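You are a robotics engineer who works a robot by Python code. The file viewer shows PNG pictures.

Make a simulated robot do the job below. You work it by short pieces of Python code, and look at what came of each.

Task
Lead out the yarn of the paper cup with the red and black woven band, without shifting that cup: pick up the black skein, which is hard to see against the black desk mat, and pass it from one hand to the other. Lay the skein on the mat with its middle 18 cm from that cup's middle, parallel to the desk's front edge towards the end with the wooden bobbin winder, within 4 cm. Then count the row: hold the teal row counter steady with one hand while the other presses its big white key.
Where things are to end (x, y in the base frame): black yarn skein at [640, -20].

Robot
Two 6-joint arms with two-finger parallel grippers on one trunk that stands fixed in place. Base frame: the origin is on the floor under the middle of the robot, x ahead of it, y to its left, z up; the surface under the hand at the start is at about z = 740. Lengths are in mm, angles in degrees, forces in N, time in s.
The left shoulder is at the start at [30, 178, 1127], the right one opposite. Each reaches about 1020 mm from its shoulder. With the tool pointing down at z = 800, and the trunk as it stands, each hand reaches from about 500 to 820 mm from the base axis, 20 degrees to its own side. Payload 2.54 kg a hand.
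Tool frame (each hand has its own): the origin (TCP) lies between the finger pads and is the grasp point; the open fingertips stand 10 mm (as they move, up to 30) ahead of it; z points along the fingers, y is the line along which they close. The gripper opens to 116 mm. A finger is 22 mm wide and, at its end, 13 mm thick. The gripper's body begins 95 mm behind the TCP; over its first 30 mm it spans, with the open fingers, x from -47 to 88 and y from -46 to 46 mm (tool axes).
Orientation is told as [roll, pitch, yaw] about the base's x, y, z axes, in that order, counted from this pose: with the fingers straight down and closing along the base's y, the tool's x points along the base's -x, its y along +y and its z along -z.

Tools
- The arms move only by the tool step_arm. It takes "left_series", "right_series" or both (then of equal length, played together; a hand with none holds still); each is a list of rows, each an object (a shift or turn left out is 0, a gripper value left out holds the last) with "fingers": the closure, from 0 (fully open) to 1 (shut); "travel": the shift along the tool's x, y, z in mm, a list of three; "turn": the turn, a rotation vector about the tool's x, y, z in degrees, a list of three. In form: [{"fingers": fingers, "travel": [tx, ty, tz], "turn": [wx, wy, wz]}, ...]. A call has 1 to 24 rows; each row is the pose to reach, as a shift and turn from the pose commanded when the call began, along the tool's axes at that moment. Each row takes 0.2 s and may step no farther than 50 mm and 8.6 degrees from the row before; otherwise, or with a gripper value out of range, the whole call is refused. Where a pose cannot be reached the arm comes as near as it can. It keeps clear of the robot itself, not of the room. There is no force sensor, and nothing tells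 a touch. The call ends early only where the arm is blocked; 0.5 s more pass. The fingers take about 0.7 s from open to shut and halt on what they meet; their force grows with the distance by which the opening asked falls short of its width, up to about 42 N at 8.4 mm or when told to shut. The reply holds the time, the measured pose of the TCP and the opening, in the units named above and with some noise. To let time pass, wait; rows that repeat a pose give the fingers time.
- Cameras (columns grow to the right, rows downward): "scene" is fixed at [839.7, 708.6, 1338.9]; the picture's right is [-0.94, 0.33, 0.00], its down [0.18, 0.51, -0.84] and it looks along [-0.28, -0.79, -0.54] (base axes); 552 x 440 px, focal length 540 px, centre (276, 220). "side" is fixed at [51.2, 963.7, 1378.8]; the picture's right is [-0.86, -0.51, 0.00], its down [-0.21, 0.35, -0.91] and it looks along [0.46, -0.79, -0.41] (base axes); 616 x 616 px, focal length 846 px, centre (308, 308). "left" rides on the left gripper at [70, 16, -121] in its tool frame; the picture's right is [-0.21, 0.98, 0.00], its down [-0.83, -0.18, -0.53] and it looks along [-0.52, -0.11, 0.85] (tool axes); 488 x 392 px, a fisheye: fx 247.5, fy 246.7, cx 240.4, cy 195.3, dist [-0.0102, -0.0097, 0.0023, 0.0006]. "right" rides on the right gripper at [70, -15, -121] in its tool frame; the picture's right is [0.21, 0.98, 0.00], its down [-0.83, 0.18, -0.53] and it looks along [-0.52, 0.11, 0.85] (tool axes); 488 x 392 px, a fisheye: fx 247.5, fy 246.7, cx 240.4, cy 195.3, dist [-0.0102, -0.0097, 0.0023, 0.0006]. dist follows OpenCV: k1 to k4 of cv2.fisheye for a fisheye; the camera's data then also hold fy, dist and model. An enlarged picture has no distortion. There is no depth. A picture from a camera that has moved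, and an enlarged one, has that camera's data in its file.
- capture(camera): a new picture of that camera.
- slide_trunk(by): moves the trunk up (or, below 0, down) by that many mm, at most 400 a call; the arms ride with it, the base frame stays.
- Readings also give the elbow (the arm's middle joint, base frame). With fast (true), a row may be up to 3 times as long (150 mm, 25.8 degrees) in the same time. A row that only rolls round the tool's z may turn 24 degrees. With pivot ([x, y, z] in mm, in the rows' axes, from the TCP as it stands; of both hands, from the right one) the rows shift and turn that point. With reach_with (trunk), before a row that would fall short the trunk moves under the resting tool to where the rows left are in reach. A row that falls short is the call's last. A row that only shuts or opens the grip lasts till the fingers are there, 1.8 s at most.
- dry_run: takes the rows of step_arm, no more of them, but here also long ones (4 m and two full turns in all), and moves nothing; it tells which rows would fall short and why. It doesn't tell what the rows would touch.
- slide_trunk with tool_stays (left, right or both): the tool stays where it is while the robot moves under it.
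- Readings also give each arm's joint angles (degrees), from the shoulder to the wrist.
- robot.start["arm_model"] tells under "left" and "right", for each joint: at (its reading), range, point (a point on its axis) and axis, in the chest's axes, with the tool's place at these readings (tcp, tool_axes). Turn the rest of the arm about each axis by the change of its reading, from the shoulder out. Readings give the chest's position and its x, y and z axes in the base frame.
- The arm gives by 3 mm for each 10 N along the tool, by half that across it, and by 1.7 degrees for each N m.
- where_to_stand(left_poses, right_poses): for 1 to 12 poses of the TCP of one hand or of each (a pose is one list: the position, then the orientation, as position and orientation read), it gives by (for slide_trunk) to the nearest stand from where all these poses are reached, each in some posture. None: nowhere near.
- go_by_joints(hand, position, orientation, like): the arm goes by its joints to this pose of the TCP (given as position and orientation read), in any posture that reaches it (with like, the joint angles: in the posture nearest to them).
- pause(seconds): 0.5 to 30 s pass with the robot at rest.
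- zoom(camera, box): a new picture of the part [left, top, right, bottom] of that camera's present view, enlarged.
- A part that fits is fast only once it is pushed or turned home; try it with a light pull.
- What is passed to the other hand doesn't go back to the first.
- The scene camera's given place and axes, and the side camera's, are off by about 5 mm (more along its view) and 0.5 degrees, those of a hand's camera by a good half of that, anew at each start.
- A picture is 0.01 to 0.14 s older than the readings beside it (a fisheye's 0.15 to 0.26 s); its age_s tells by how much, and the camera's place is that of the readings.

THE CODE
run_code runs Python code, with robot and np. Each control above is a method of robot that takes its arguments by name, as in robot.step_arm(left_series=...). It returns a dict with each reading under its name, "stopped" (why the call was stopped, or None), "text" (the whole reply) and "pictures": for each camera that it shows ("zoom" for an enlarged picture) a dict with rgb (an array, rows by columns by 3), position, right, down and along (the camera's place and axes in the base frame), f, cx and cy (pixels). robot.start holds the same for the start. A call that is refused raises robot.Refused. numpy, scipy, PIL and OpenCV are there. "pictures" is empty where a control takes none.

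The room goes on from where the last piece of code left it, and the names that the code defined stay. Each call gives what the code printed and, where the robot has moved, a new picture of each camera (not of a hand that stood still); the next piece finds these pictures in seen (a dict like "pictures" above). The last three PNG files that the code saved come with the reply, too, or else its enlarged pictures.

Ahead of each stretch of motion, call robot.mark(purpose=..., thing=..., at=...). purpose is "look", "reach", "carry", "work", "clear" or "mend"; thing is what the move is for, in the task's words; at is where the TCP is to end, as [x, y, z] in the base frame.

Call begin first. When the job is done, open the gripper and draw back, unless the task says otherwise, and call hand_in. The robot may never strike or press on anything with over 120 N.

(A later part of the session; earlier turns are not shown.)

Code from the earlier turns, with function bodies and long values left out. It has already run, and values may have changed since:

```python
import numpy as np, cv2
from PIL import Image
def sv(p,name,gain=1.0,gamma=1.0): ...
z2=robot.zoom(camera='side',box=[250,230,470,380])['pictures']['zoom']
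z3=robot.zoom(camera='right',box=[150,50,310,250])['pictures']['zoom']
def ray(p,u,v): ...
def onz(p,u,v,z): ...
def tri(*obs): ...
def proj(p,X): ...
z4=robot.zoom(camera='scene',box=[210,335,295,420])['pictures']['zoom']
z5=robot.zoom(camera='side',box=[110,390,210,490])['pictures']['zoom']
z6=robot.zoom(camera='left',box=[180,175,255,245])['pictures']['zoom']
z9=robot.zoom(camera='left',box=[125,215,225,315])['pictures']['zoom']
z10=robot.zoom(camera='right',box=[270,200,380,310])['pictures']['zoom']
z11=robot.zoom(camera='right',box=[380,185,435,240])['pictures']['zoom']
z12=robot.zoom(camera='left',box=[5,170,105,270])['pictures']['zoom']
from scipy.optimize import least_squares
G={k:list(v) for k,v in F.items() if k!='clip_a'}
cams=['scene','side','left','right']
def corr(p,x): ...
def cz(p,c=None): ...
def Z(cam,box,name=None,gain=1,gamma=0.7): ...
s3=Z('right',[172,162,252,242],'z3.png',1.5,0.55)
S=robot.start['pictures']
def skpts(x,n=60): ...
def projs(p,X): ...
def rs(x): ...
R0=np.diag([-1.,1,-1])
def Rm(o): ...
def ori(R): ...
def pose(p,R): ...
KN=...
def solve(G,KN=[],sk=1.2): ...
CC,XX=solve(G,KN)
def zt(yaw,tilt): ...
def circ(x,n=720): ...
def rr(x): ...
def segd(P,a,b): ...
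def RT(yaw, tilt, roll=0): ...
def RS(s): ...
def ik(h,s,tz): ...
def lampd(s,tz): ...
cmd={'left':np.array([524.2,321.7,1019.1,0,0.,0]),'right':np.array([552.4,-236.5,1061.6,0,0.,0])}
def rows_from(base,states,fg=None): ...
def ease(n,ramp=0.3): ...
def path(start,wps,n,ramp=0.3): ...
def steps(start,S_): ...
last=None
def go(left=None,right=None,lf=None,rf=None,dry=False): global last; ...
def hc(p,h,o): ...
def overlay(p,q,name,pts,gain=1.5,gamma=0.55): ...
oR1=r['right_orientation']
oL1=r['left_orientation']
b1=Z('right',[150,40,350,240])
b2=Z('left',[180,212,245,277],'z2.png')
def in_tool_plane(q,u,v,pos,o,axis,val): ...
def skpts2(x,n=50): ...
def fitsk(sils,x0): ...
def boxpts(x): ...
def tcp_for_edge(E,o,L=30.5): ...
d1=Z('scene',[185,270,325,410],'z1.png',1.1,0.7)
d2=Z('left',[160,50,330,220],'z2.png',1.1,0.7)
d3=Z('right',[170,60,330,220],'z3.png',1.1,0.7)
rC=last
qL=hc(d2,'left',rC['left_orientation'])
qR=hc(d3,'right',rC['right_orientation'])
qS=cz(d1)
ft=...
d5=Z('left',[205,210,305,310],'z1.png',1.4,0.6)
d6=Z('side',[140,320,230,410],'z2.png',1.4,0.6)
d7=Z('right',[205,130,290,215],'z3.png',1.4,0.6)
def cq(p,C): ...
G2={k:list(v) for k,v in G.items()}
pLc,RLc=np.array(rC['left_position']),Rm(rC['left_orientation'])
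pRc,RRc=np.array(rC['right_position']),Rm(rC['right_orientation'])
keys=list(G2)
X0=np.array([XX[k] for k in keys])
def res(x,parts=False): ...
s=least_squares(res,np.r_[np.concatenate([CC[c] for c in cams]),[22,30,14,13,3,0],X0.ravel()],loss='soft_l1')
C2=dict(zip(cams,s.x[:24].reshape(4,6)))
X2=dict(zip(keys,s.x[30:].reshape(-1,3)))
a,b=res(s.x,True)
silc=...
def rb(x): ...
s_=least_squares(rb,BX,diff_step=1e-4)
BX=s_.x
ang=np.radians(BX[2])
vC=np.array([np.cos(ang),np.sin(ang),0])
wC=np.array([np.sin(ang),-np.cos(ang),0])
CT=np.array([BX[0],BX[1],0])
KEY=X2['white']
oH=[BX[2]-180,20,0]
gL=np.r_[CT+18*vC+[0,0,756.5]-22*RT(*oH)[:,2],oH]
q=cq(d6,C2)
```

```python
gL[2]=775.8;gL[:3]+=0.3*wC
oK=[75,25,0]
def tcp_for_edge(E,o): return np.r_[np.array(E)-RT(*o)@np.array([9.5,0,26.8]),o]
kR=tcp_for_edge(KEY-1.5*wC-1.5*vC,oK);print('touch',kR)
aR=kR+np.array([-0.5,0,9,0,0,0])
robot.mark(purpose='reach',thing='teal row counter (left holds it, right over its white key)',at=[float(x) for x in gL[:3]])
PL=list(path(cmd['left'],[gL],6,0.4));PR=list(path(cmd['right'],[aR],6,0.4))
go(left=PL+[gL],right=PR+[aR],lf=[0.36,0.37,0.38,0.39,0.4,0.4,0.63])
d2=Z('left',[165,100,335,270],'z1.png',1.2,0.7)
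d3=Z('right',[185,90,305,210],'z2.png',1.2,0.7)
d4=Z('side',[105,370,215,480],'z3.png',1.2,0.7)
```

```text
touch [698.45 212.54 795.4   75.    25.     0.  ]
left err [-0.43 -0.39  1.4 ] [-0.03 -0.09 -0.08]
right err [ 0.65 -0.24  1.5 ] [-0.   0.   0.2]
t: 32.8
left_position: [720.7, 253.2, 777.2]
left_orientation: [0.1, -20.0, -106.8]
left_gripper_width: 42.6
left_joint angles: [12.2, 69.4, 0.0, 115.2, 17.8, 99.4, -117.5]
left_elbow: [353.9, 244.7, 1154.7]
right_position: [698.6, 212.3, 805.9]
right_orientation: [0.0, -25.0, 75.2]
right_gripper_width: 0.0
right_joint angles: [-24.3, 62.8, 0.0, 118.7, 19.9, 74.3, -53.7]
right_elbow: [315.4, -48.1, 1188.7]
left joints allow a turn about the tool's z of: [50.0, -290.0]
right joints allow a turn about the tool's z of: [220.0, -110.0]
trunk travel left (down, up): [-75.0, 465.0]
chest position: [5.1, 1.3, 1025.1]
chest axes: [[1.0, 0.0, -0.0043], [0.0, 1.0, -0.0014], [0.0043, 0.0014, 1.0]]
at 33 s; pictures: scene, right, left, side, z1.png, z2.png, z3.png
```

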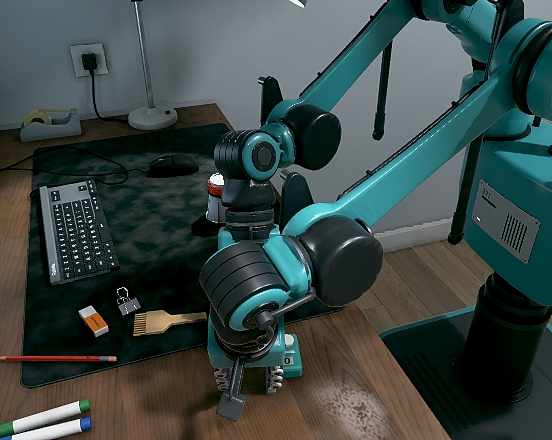

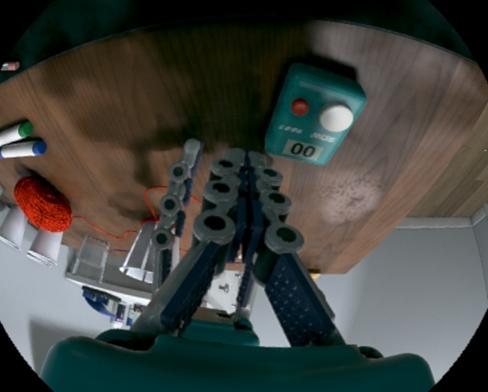

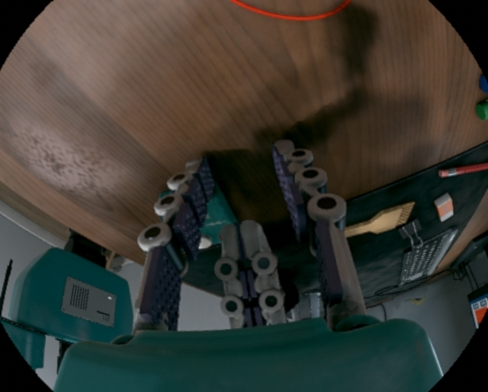

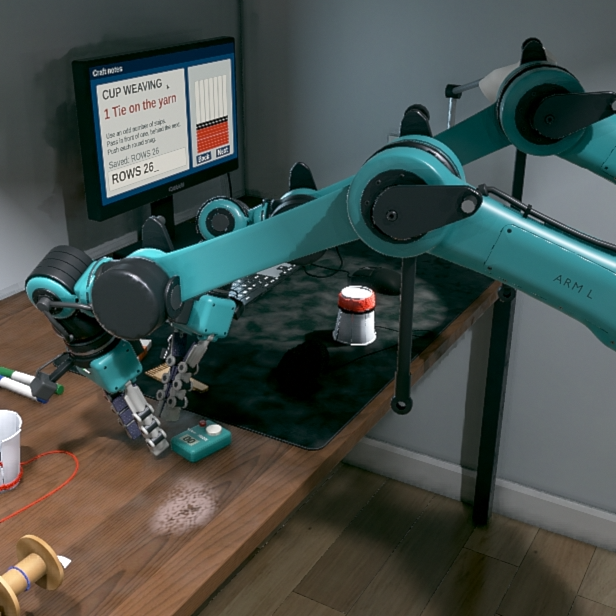

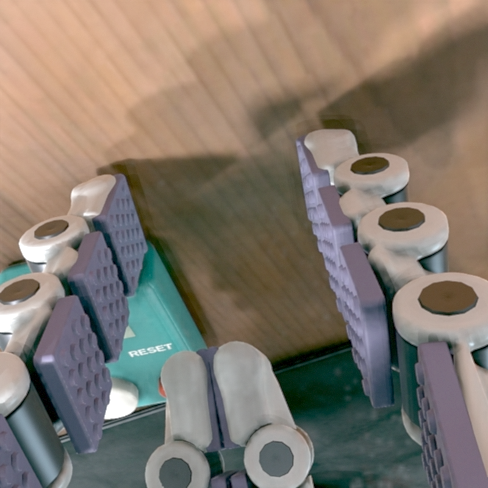

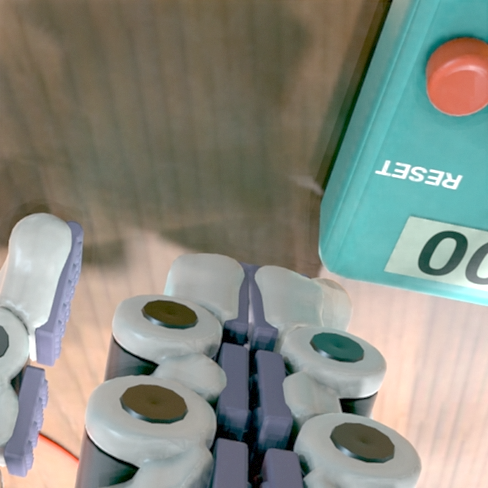

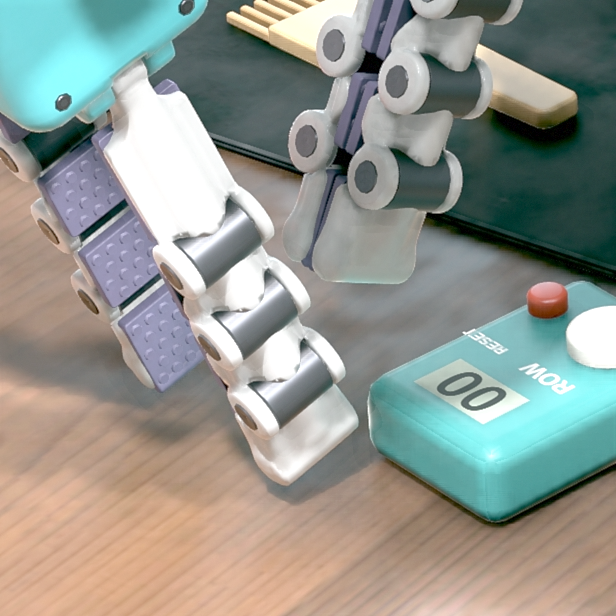

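```python
rD=last
e1=Z('right',[250,45,385,180],'z1.png',1.2,0.7);e1['o']=rD['right_orientation']
e2=Z('side',[150,395,250,495],'z2.png',1.2,0.7)
e3=Z('scene',[230,315,320,405],'z3.png',1.2,0.7)
```

```text
at 33 s; pictures: z1.png, z2.png, z3.png
```

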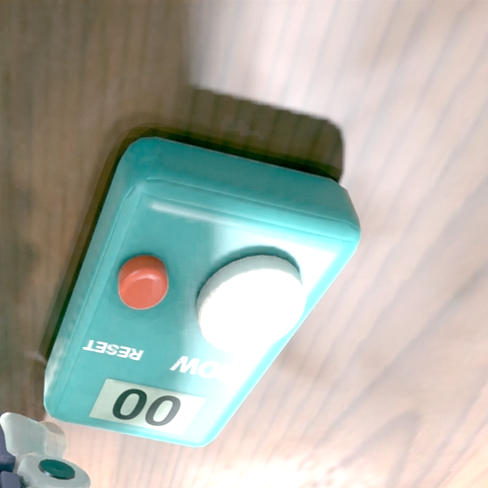

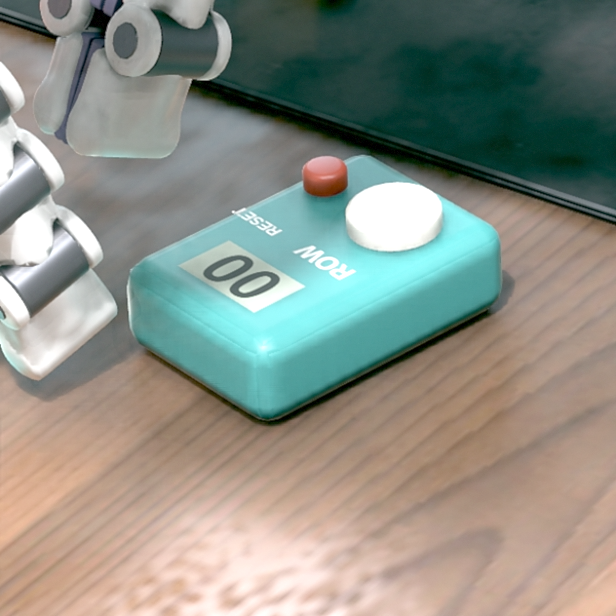

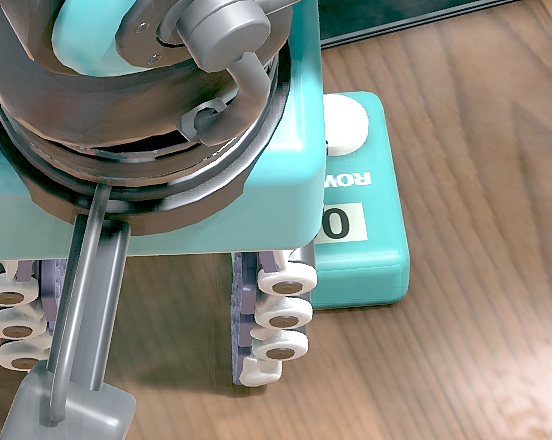

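```python
N={'white':[(e1,251,313),(e2,394,210)],'red':[(e1,143,287),(e2,325,168)],
'd1':[(e1,107,378),(e2,229,241)],'d2':[(e1,205,398),(e2,305,286),(e3,362,202)],'d3':[(e1,181,435),(e2,254,313),(e3,367,240)],'d4':[(e1,89,416),(e2,178,266)]}
XN={}
for k,o in N.items():
    XN[k],e=tri(*[(cq(p,C2),u,v) for p,u,v in o]);print(k,XN[k],e,XN[k]-X2[k])
def rigid2(A,B):
    a=A[:,:2]-A[:,:2].mean(0);b=B[:,:2]-B[:,:2].mean(0)
    th=np.arctan2((a[:,0]*b[:,1]-a[:,1]*b[:,0]).sum(),(a*b).sum());R=np.array([[np.cos(th),-np.sin(th)],[np.sin(th),np.cos(th)]])
    return np.degrees(th),lambda p:R@(np.array(p[:2])-A[:,:2].mean(0))+B[:,:2].mean(0)
th,Tf=rigid2(np.array([X2[k] for k in N]),np.array([XN[k] for k in N]))
print(th,Tf(CT),Tf(CT)-CT[:2],np.linalg.norm(Tf(CT)-CT[:2]))
pp=robot.capture(camera='side')['pictures']['side']
d=np.abs(pp['rgb'].astype(int)-seen['side']['rgb'].astype(int)).max(2);print((d[410:470,160:240]>40).sum())
```

```text
white [645.2 192.6 767.6] [1.0, 1.0] [-55.82 -23.57   0.5 ]
red [668.6 186.3 767.5] [0.9, 0.9] [-55.17 -23.02   0.49]
d1 [672.8 215.7 763.4] [0.8, 0.8] [-57.05 -22.32  -0.22]
d2 [647.9 221.8 763.3] [1.1, 0.7, 0.5] [-56.87 -23.91  -0.21]
d3 [651.3 235.6 763.3] [1.2, 0.4, 0.8] [-57.52 -23.34  -0.08]
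d4 [676.1 229.3 763.5] [0.7, 0.7] [-57.68 -22.2   -0.21]
2.7376063338771224 [657.19 206.  ] [-56.33 -23.22] 60.9250795914253
0
at 33 s; pictures: none, as the robot has not moved
```

```python
CT0=CT.copy();yawC=BX[2]+th
ang=np.radians(yawC);vC=np.array([np.cos(ang),np.sin(ang),0]);wC=np.array([np.sin(ang),-np.cos(ang),0])
CT=np.r_[Tf(CT0),0];KEY=np.r_[Tf(X2['white']),767.2]
oH=[yawC-180,20,0]
gL=np.r_[CT+18*vC+[0,0,756.5]-22*RT(*oH)[:,2],oH];gL[2]=775.6;gL[:3]+=0.3*wC
oK=[yawC+1,25,0];kR=tcp_for_edge(KEY-1.5*wC-1.5*vC,oK)
hovL=gL+np.array([0,0,38,0,0,0]);hovR=kR+np.array([0,0,34,0,0,0])-np.r_[8*vC,0,0,0]
n=8
PL=path(cmd['left'],[cmd['left']+np.array([-3,1,26,0,0,0]),cmd['left']+np.array([-25,-9,42,1,0,0]),hovL],n,0.35)
PR=path(cmd['right'],[cmd['right']+np.array([-5,-5,20,0,0,0]),cmd['right']+np.array([-27,-17,30,1,0,0]),hovR],n,0.35)
print(PL,PR,gL,kR)
robot.mark(purpose='mend',thing='teal row counter (it has shifted: reach again)',at=[float(x) for x in gL[:3]])
go(left=PL,right=PR,lf=[0.63,0.58,0.48,0.38,0.36,0.36,0.36,0.36])
g1=Z('left',[160,70,330,240],'z1.png',1.2,0.7);g1['o']=last['left_orientation']
g2=Z('right',[175,65,325,215],'z2.png',1.2,0.7);g2['o']=last['right_orientation']
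def boxN(): 
    x=BX.copy();x[:2]=CT[:2];x[2]=yawC;return boxpts(x)
overlay(g1,cq(g1,C2),'z1.png',[(boxN(),(255,0,0)),(KEY,(255,0,0))],1.2,0.7)
overlay(g2,cq(g2,C2),'z2.png',[(boxN(),(255,0,0)),(KEY,(255,0,0))],1.2,0.7)
```

```text
[[ 721.23  253.93  778.62 -106.7    20.      0.  ]
 [ 721.14  255.01  789.54 -106.76   20.      0.  ]
 [ 716.84  254.1   804.05 -106.63   20.      0.  ]
 [ 705.    248.72  814.52 -106.11   20.      0.  ]
 [ 690.    241.83  818.61 -105.37   20.      0.  ]
 [ 675.56  235.64  816.99 -104.6    20.      0.  ]
 [ 666.03  231.69  814.34 -104.08   20.      0.  ]
 [ 663.63  230.7   813.6  -103.94   20.      0.  ]] [[697.7  212.09 806.91  74.98  25.     0.  ]
 [696.24 210.15 816.44  74.93  25.     0.  ]
 [690.08 205.74 827.61  75.12  25.     0.  ]
 [677.78 199.03 833.41  75.69  25.     0.  ]
 [663.9  192.01 834.4   76.29  25.     0.  ]
 [651.23 185.8  832.32  76.74  25.     0.  ]
 [643.04 181.85 830.1   76.99  25.     0.  ]
 [640.98 180.86 829.5   77.06  25.     0.  ]] [ 663.63  230.7   775.6  -103.94   20.      0.  ] [642.91 188.63 795.5   77.06  25.     0.  ]
left err [-0.93 -0.9   0.1 ] [-0.05 -0.18 -0.09]
right err [0.22 0.14 0.9 ] [-0.06 -0.26 -0.38]
t: 34.9
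left_position: [662.7, 229.8, 813.7]
left_orientation: [0.2, -20.0, -104.1]
left_gripper_width: 74.3
left_joint angles: [11.5, 55.0, 0.0, 123.6, 18.2, 98.1, -114.3]
left_elbow: [313.7, 234.1, 1229.2]
right_position: [641.2, 181.0, 830.4]
right_orientation: [-0.3, -25.0, 76.8]
right_gripper_width: 0.0
right_joint angles: [-23.8, 50.9, 0.0, 126.3, 20.3, 74.9, -55.8]
right_elbow: [280.1, -66.8, 1250.3]
left joints allow a turn about the tool's z of: [50.0, -280.0]
right joints allow a turn about the tool's z of: [220.0, -110.0]
trunk travel left (down, up): [-75.0, 465.0]
chest position: [4.8, 1.1, 1025.1]
chest axes: [[1.0, 0.0, -0.004], [0.0, 1.0, -0.0012], [0.004, 0.0012, 1.0]]
at 35 s; pictures: scene, right, left, side, z1.png, z2.png
```

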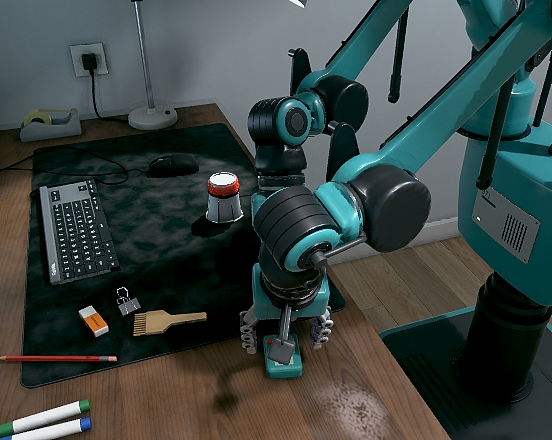

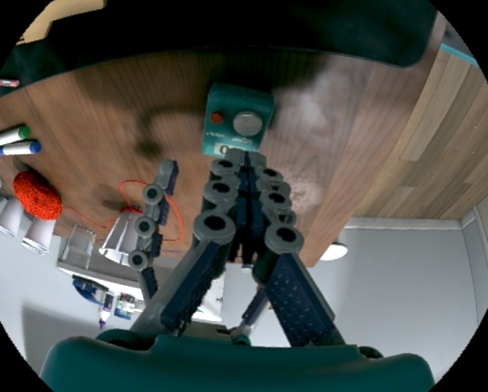

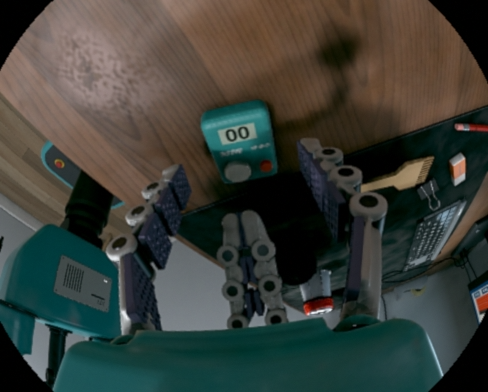

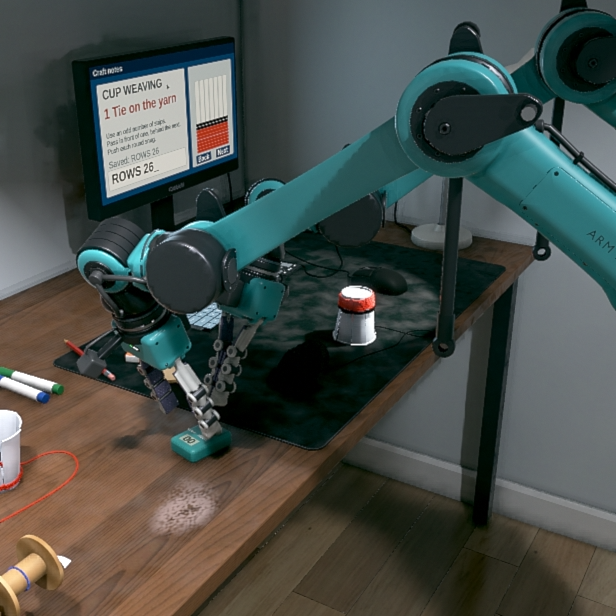

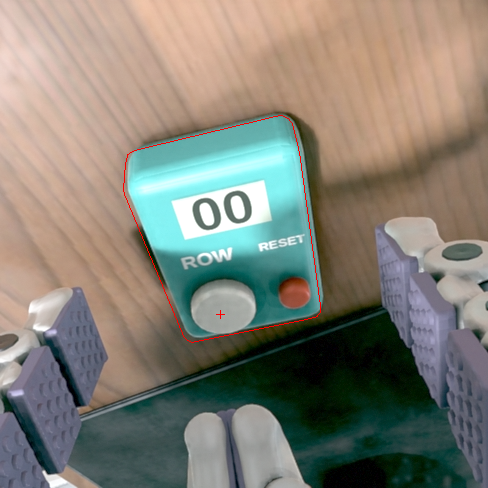

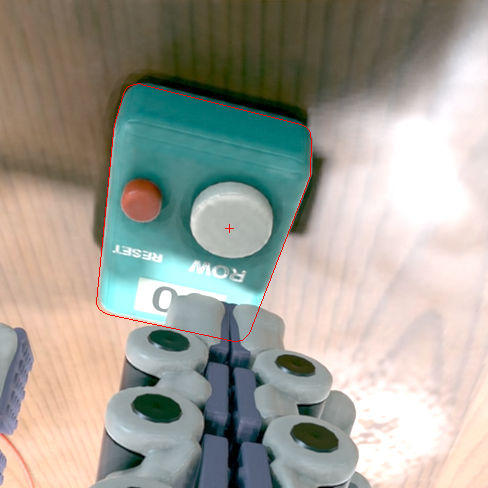

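```python
gL[:3]+=0.6*wC
kR[:3]+=1.0*vC-0.3*wC
aR=kR+np.array([0,0,10,0,0,0])
robot.mark(purpose='reach',thing='teal row counter',at=[float(x) for x in gL[:3]])
PL=list(path(cmd['left'],[gL],5,0.4));PR=list(path(cmd['right'],[aR],5,0.4))
go(left=PL+[gL],right=PR+[aR],lf=[0.36]*5+[0.63])
g1=Z('left',[165,110,335,280],'z1.png',1.2,0.7);g1['o']=last['left_orientation']
g2=Z('right',[185,80,315,210],'z2.png',1.2,0.7);g2['o']=last['right_orientation']
g3=Z('side',[150,380,260,490],'z3.png',1.2,0.7)
```

```text
left err [-0.81 -1.46  1.4 ] [-0.22 -0.04 -0.12]
right err [1.04 1.03 1.2 ] [-0.12 -0.07 -0.2 ]
t: 36.7
left_position: [663.4, 229.1, 777.0]
left_orientation: [0.1, -20.2, -104.1]
left_gripper_width: 49.9
left_joint angles: [11.5, 59.0, 0.0, 127.3, 18.3, 98.2, -114.3]
left_elbow: [328.0, 238.0, 1208.0]
right_position: [643.9, 190.7, 806.7]
right_orientation: [-0.1, -24.9, 76.9]
right_gripper_width: 0.0
right_joint angles: [-24.4, 54.1, 0.0, 128.1, 20.1, 74.8, -55.2]
right_elbow: [293.0, -60.7, 1231.7]
left joints allow a turn about the tool's z of: [50.0, -280.0]
right joints allow a turn about the tool's z of: [220.0, -110.0]
trunk travel left (down, up): [-75.0, 465.0]
chest position: [4.7, 1.1, 1025.1]
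chest axes: [[1.0, 0.0, -0.0039], [0.0, 1.0, -0.0013], [0.0039, 0.0013, 1.0]]
at 37 s; pictures: scene, right, left, side, z1.png, z2.png, z3.png
```

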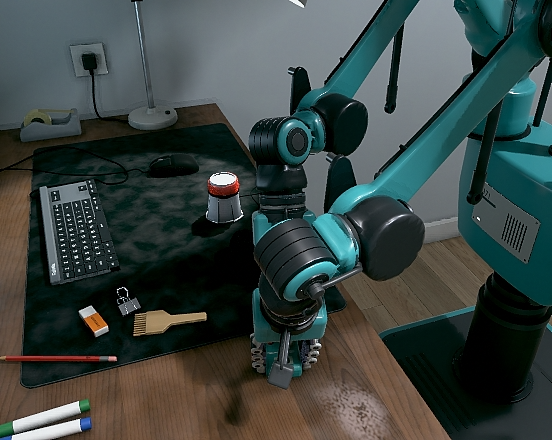

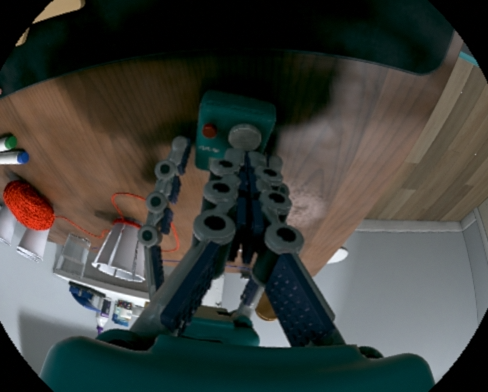

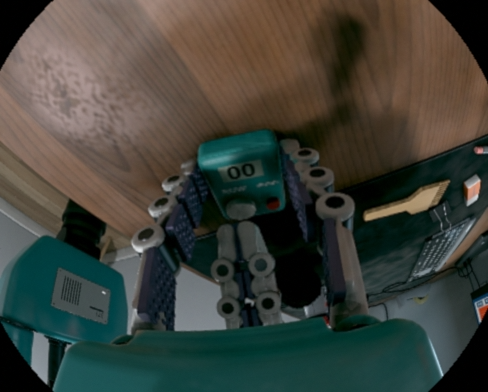

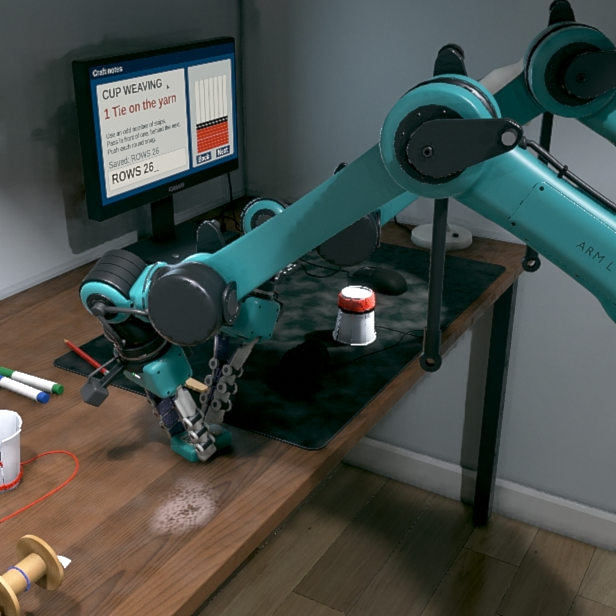

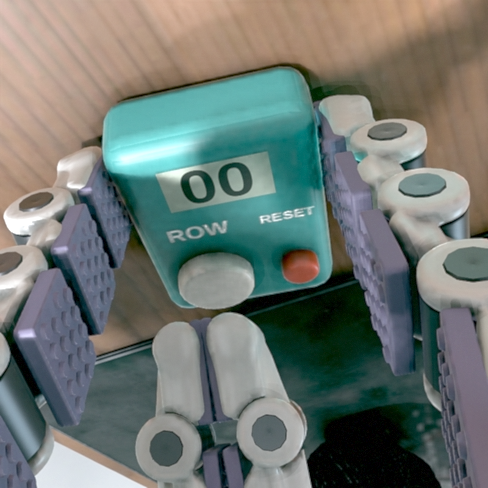

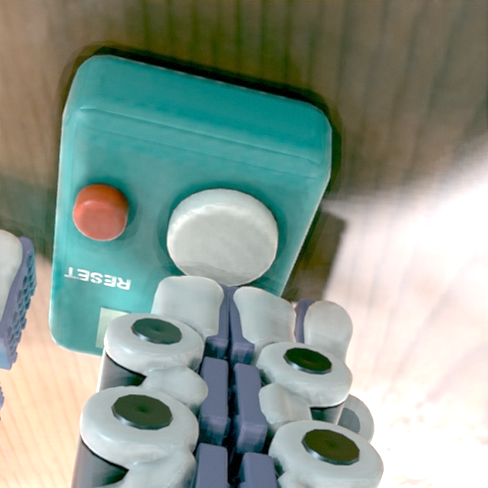

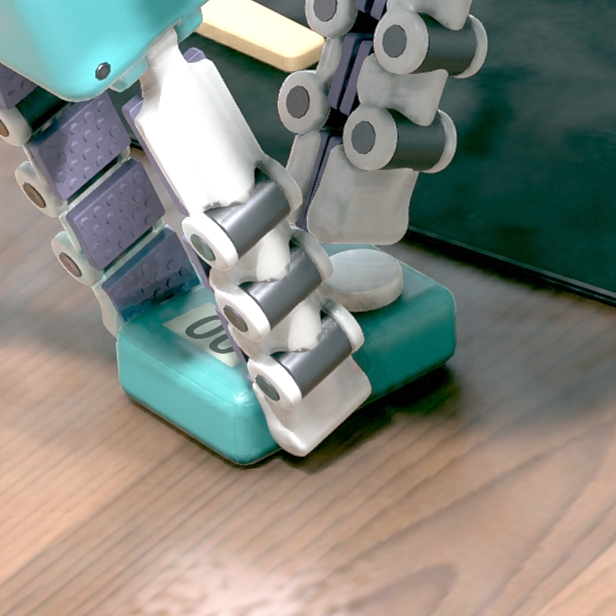

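```python
rE=last
Kw,e=tri((cq(g1,C2),217,286),(cq(g2,C2),222,243),(cq(g3,C2),361,272));print('white',Kw,e)
Kr,e=tri((cq(g1,C2),302,270),(cq(g2,C2),98,217));print('red',Kr,e)
pR=np.array(rE['right_position']);RR=Rm(rE['right_orientation'])
E=pR+RR@[9.5,0,26.8];print('edge',E,'rel white (v,w,z)',(E-Kw)@vC,(E-Kw)@wC,(E-Kw)[2],'red w',(Kr-E)@wC)
print(proj(cq(g2,C2),pR+RR@[11,0,25.7]),proj(cq(g1,C2),pR+RR@[-11,0,25.7]))
```

```text
white [645.2 192.5 767.6] [0.8, 0.5, 0.8]
red [668.3 187.  767.1] [0.6, 0.6]
edge [644.55 193.29 778.39] rel white (v,w,z) 0.6070111355845714 -0.8204447226814763 10.791417214376793 red w 24.565083814786238
[222.9  284.66] [205.65 316.27]
at 37 s; pictures: none, as the robot has not moved
```

```python
pK=cmd['right'].copy();pK[:3]+=-1.0*wC-0.8*vC+np.array([0,0,-17.0])
robot.mark(purpose='work',thing="row counter's big white key",at=[float(x) for x in pK[:3]])
go(right=path(cmd['right'],[pK],4,0.4))
h1=Z('left',[165,110,335,280],'z1.png',1.2,0.7)
h2=Z('right',[185,80,315,210],'z2.png',1.2,0.7)
h3=Z('side',[150,380,260,490],'z3.png',1.2,0.7)
```

```text
right err [ 1.21 -0.53  5.7 ] [ 0.08 -0.11 -0.1 ]
t: 37.8
left_position: [662.4, 230.7, 776.7]
left_orientation: [0.2, -20.0, -104.2]
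left_gripper_width: 49.9
left_joint angles: [11.5, 58.9, 0.0, 127.5, 18.2, 98.1, -114.3]
left_elbow: [325.5, 237.7, 1210.0]
right_position: [642.9, 188.6, 794.2]
right_orientation: [-0.1, -25.1, 77.0]
right_gripper_width: 0.0
right_joint angles: [-24.4, 55.3, 0.0, 129.8, 20.2, 74.7, -55.2]
right_elbow: [295.3, -60.9, 1229.5]
right joints allow a turn about the tool's z of: [220.0, -110.0]
trunk travel left (down, up): [-75.0, 465.0]
chest position: [4.3, 0.7, 1025.5]
chest axes: [[1.0, 0.0, -0.0033], [0.0, 1.0, -0.0011], [0.0033, 0.0011, 1.0]]
at 38 s; pictures: scene, right, side, z1.png, z2.png, z3.png
```

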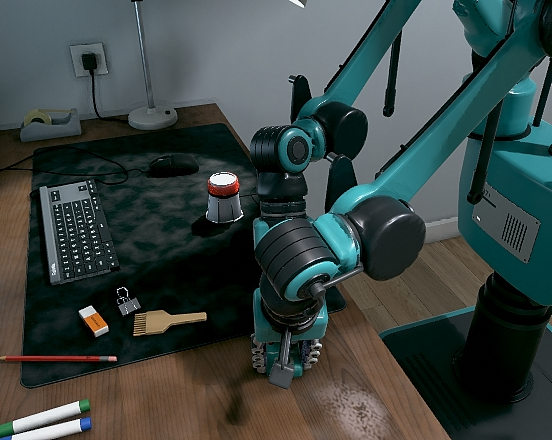

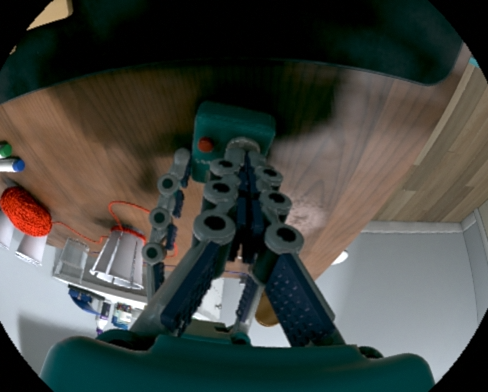

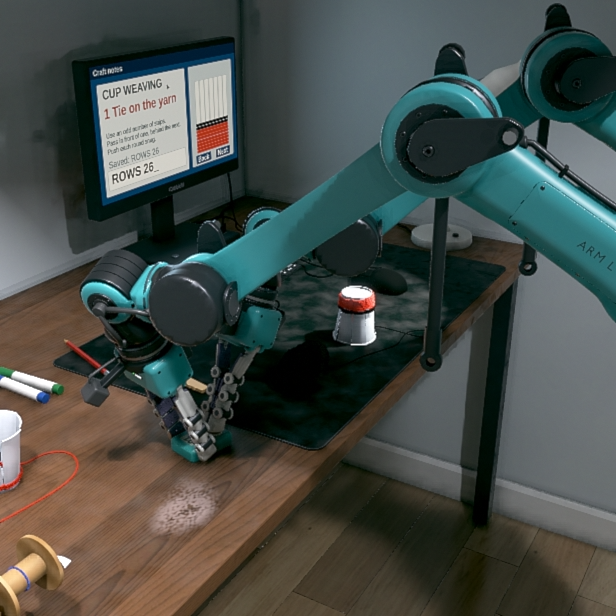

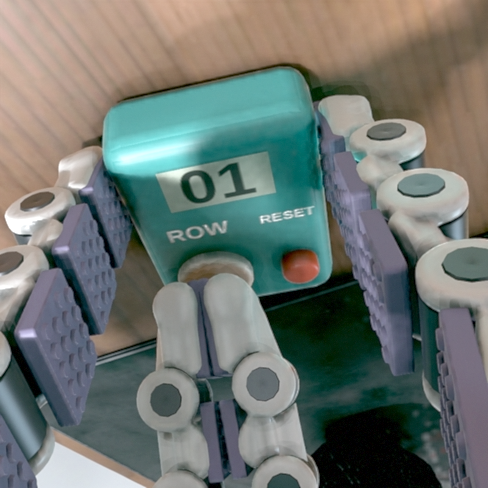

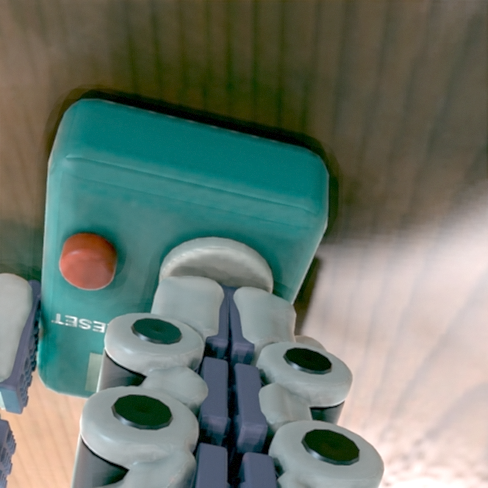

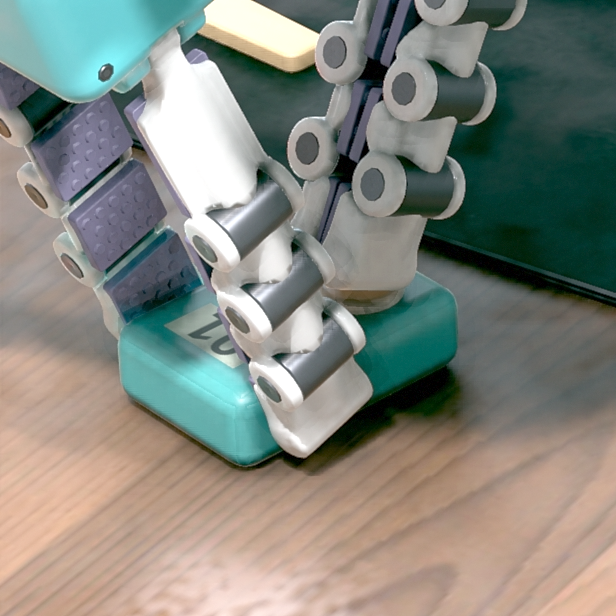

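```python
endR=np.array([615,60,915,70,20,0.])
robot.mark(purpose='clear',thing="row counter's big white key",at=[float(x) for x in endR[:3]])
n=10
PR=path(cmd['right'],[cmd['right']+np.array([-1,-6,30,0,0,0]),cmd['right']+np.array([-10,-48,82,-2,-1,0]),endR],n,0.35)
print(PR[:4])
go(right=PR,rf=[1,1,1,1,0.85,0.6,0.35,0.1,0,0])
h1=Z('left',[165,110,335,280],'z1.png',1.2,0.7);h1['o']=last['left_orientation']
h3=Z('side',[150,380,260,490],'z3.png',1.2,0.7)
```

```text
[[641.64 188.7  791.78  77.07  25.     0.  ]
 [641.32 186.56 805.39  77.11  25.02   0.  ]
 [639.92 179.36 827.47  76.94  24.96   0.  ]
 [636.55 163.63 850.1   76.24  24.66   0.  ]]
right err [ 0.8 -1.1  1.4] [0.13 0.05 0.23]
t: 40.1
left_position: [662.9, 230.4, 776.7]
left_orientation: [0.1, -20.1, -104.1]
left_gripper_width: 49.9
left_joint angles: [11.5, 59.0, 0.0, 127.3, 18.3, 98.2, -114.3]
left_elbow: [327.9, 239.9, 1211.1]
right_position: [615.8, 58.9, 916.4]
right_orientation: [0.1, -20.1, 70.2]
right_gripper_width: 115.7
right_joint angles: [-15.9, 33.8, 0.0, 121.5, 16.5, 78.4, -56.0]
right_elbow: [217.8, -124.1, 1322.1]
right joints allow a turn about the tool's z of: [220.0, -110.0]
trunk travel left (down, up): [-75.0, 465.0]
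chest position: [4.6, 0.5, 1025.3]
chest axes: [[1.0, 0.0, -0.0037], [0.0, 1.0, -0.0009], [0.0037, 0.0009, 1.0]]
at 40 s; pictures: scene, right, side, z1.png, z3.png
```

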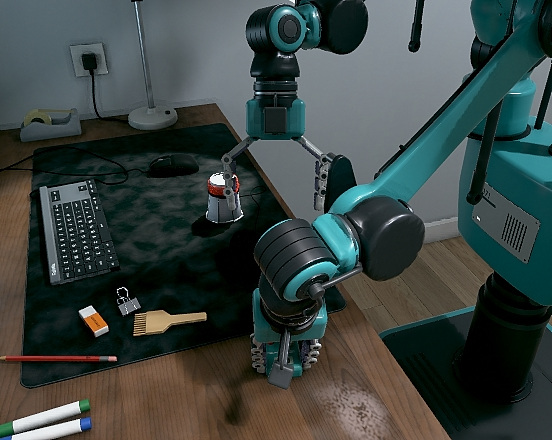

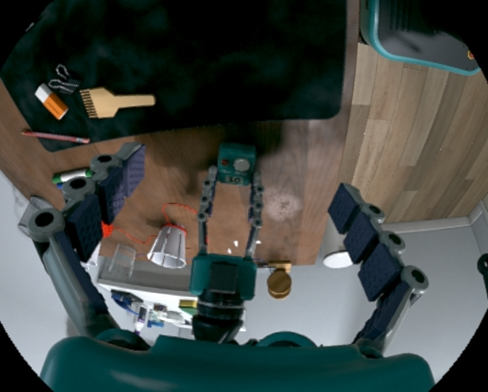

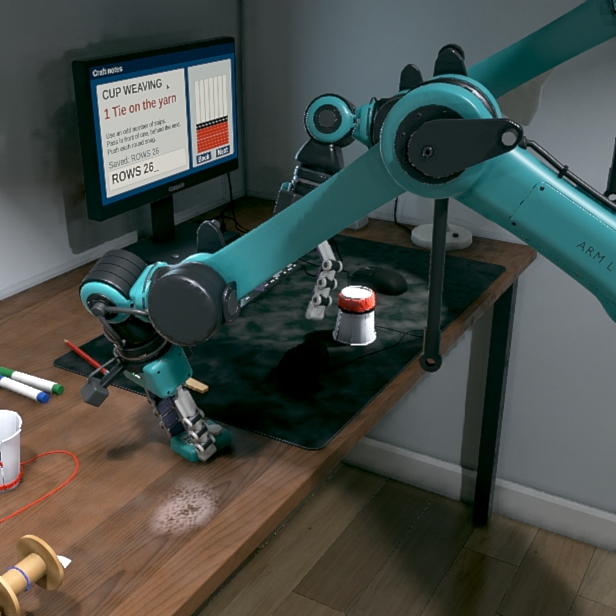

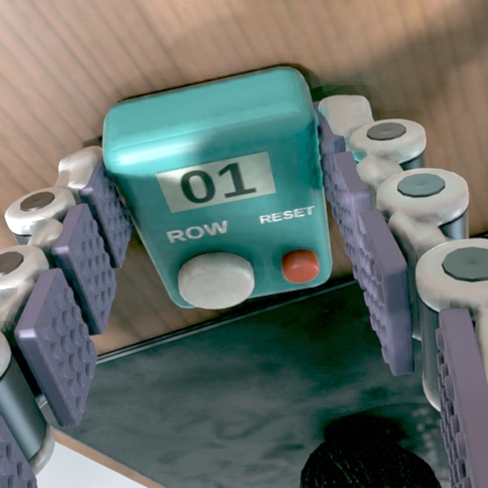

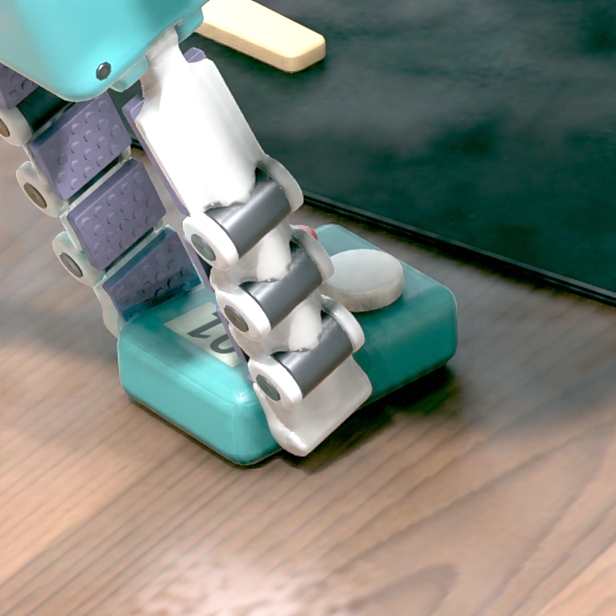

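```python
dv=(CT0-CT);dv/=np.linalg.norm(dv)
sL=cmd['left'].copy();sL[:3]+=17*dv
robot.mark(purpose='mend',thing='teal row counter (back to within 5 cm of its place)',at=[float(x) for x in sL[:3]])
go(left=path(cmd['left'],[sL],4,0.4))
endL=np.array([650,285,915,-100,18,0.])
robot.mark(purpose='clear',thing='teal row counter',at=[float(x) for x in endL[:3]])
PL=list(path(cmd['left'],[cmd['left']+np.array([1,8,45,0,0,0]),endL],8,0.35))
go(left=[sL]+PL,lf=[0.36,0.36,0.34,0.28,0.18,0.08,0,0,0])
k1=Z('scene',[110,130,330,310],'z1.png',1.5,0.5)
k2=Z('side',[250,270,450,440],'z2.png',1.5,0.5)
k3=Z('side',[135,390,245,500],'z3.png',1.2,0.7)
```

```text
left err [-1.13 -1.04  2.  ] [-0.12 -0.07 -0.12]
t: 41.3
left_position: [678.8, 236.0, 777.6]
left_orientation: [0.1, -20.1, -104.1]
left_gripper_width: 49.9
left_joint angles: [11.8, 61.4, 0.0, 124.4, 18.3, 98.4, -114.5]
left_elbow: [334.8, 243.0, 1194.3]
right_position: [615.8, 59.3, 916.3]
right_orientation: [0.1, -20.0, 70.2]
right_gripper_width: 115.7
right_joint angles: [-15.9, 33.8, 0.0, 121.5, 16.5, 78.4, -56.0]
right_elbow: [217.8, -124.1, 1322.1]
left joints allow a turn about the tool's z of: [50.0, -280.0]
trunk travel left (down, up): [-75.0, 465.0]
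chest position: [4.8, 0.6, 1025.3]
chest axes: [[1.0, 0.0, -0.0039], [0.0, 1.0, -0.0009], [0.0039, 0.0009, 1.0]]
left err [-0.3 -2.3  1.3] [-0.15 -0.26 -0.01]
t: 43.8
left_position: [649.7, 282.7, 916.3]
left_orientation: [0.3, -18.1, -100.1]
left_gripper_width: 116.0
left_joint angles: [16.0, 45.1, 0.0, 112.3, 16.4, 97.4, -115.1]
left_elbow: [273.1, 247.5, 1278.8]
right_position: [615.9, 59.3, 916.3]
right_orientation: [0.1, -20.0, 70.2]
right_gripper_width: 115.7
right_joint angles: [-15.9, 33.9, 0.0, 121.5, 16.5, 78.4, -56.0]
right_elbow: [219.8, -123.9, 1318.6]
left joints allow a turn about the tool's z of: [50.0, -280.0]
trunk travel left (down, up): [-75.0, 465.0]
chest position: [4.5, 0.6, 1025.3]
chest axes: [[1.0, 0.0, -0.0036], [0.0, 1.0, -0.001], [0.0036, 0.001, 1.0]]
at 44 s; pictures: scene, left, side, z1.png, z2.png, z3.png
```

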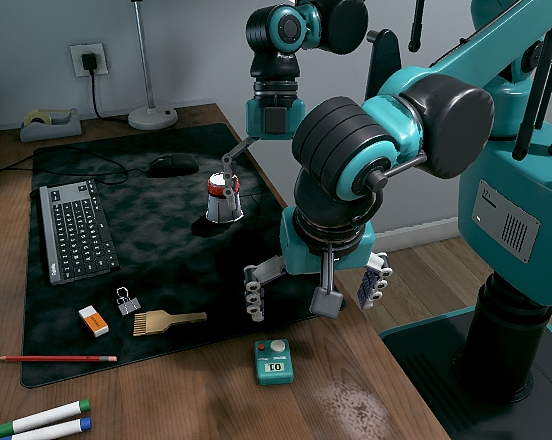

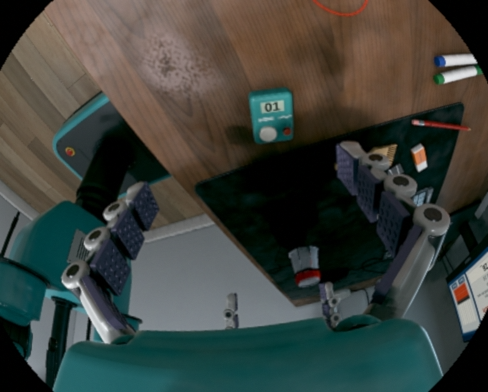

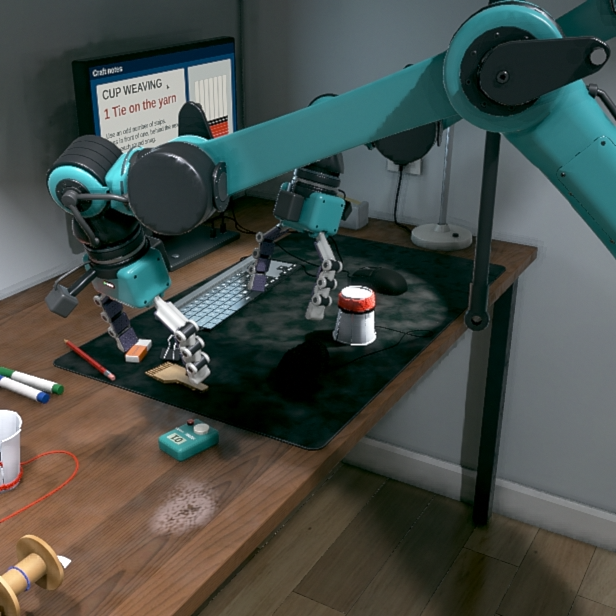

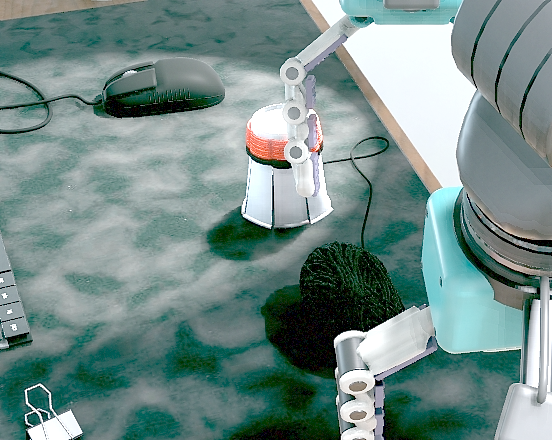

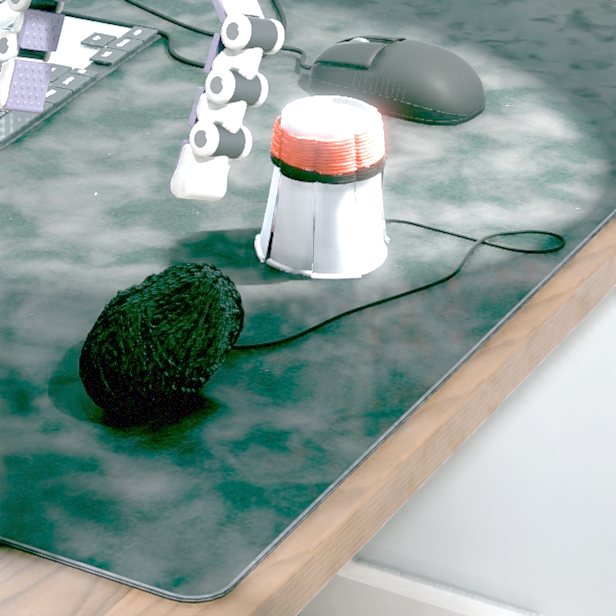

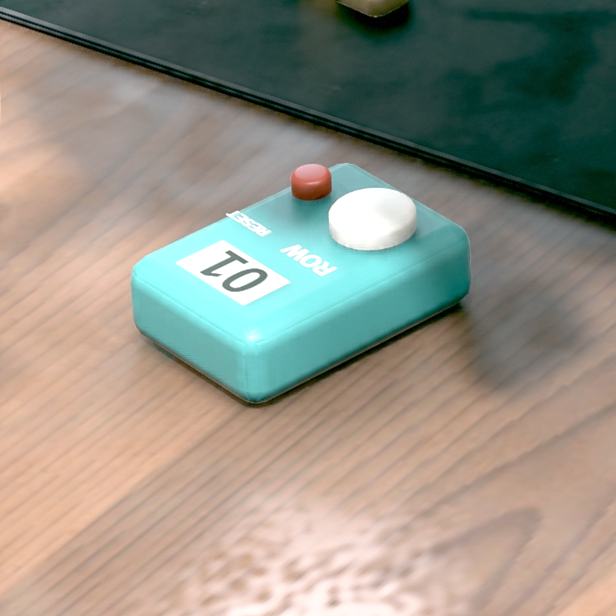

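```python
k4=Z('left',[225,160,335,295]);k4['o']=last['left_orientation']
sil4=[(cq(k2,C2),[(79,362),(90,328),(118,293),(160,272),(200,263),(233,283),(244,312),(234,348),(208,382),(93,400)]),
(cq(k1,C2),[(300,290),(305,263),(320,247),(345,242),(372,250),(392,275),(402,305)])]
xs,e=fitsk(sil4,np.array([635,-21,771,100,100,92,56,33,29.]));print('skein',xs,e)
cup0=onz(cq(z2,C2),299,270,824.5);cup1=onz(cq(k2,C2),330,112,824.5);print('cup',cup0,cup1,'dist',xs[:2]-cup1[:2])
for u,v,k in[(372,211,'white'),(311,172,'red'),(178,263,'d4'),(290,282,'d2')]:
    p=onz(cq(k3,C2),u,v,X2[k][2]);print(k,p,np.linalg.norm(p-X2[k]))
z2b=Z('side',[250,230,470,380],'z1.png',1.2,0.6)
a=cv2.cvtColor(z2['rgb'],cv2.COLOR_RGB2GRAY)[330:425,225:365];b=cv2.cvtColor(z2b['rgb'],cv2.COLOR_RGB2GRAY)[330:425,225:365]
print('cup shift px',cv2.phaseCorrelate(np.maximum(a,110).astype(np.float32),np.maximum(b,110).astype(np.float32)))
Image.fromarray(np.hstack([S['scene']['rgb'],seen['scene']['rgb']])).save('z2.png')
```

```text
skein [634.48 -21.   770.8  109.04 102.84  91.98  54.43  32.99  28.59] 0.882594632801825
cup [ 638.65 -205.74  824.5 ] [ 638.22 -206.25  824.5 ] dist [ -3.74 185.26]
white [663.25 197.96 767.1 ] 41.9293170656983
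red [686.83 191.03 767.01] 41.2173494261676
d4 [692.34 235.36 763.71] 44.46955241351138
d2 [664.65 228.3  763.51] 43.73632301981567
cup shift px ((-0.07601494869321357, -0.08514466672154697), 0.7411111739498598)
at 44 s; pictures: z1.png, z2.png
```

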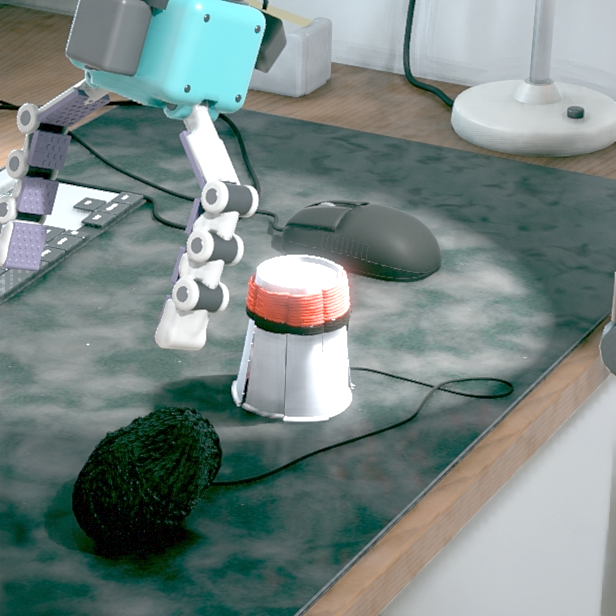

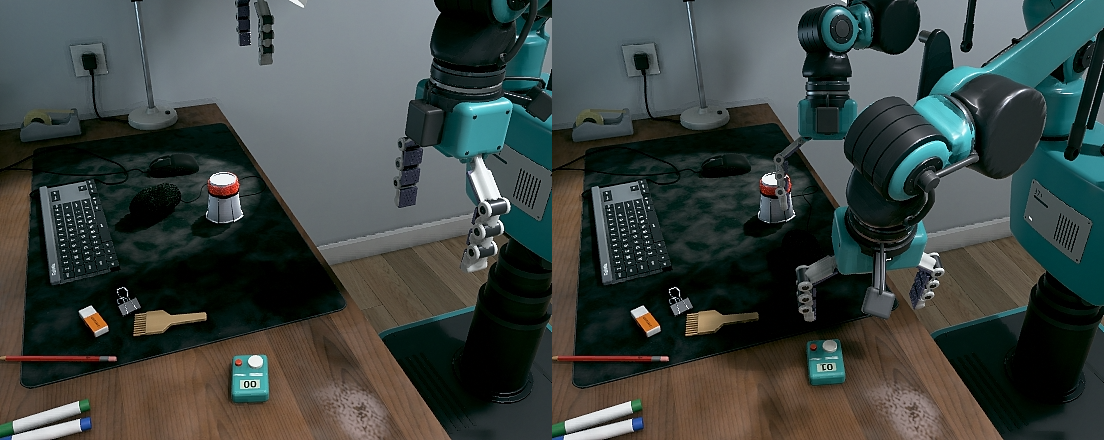

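Request:
hand_in()

```text
Handed in.
```

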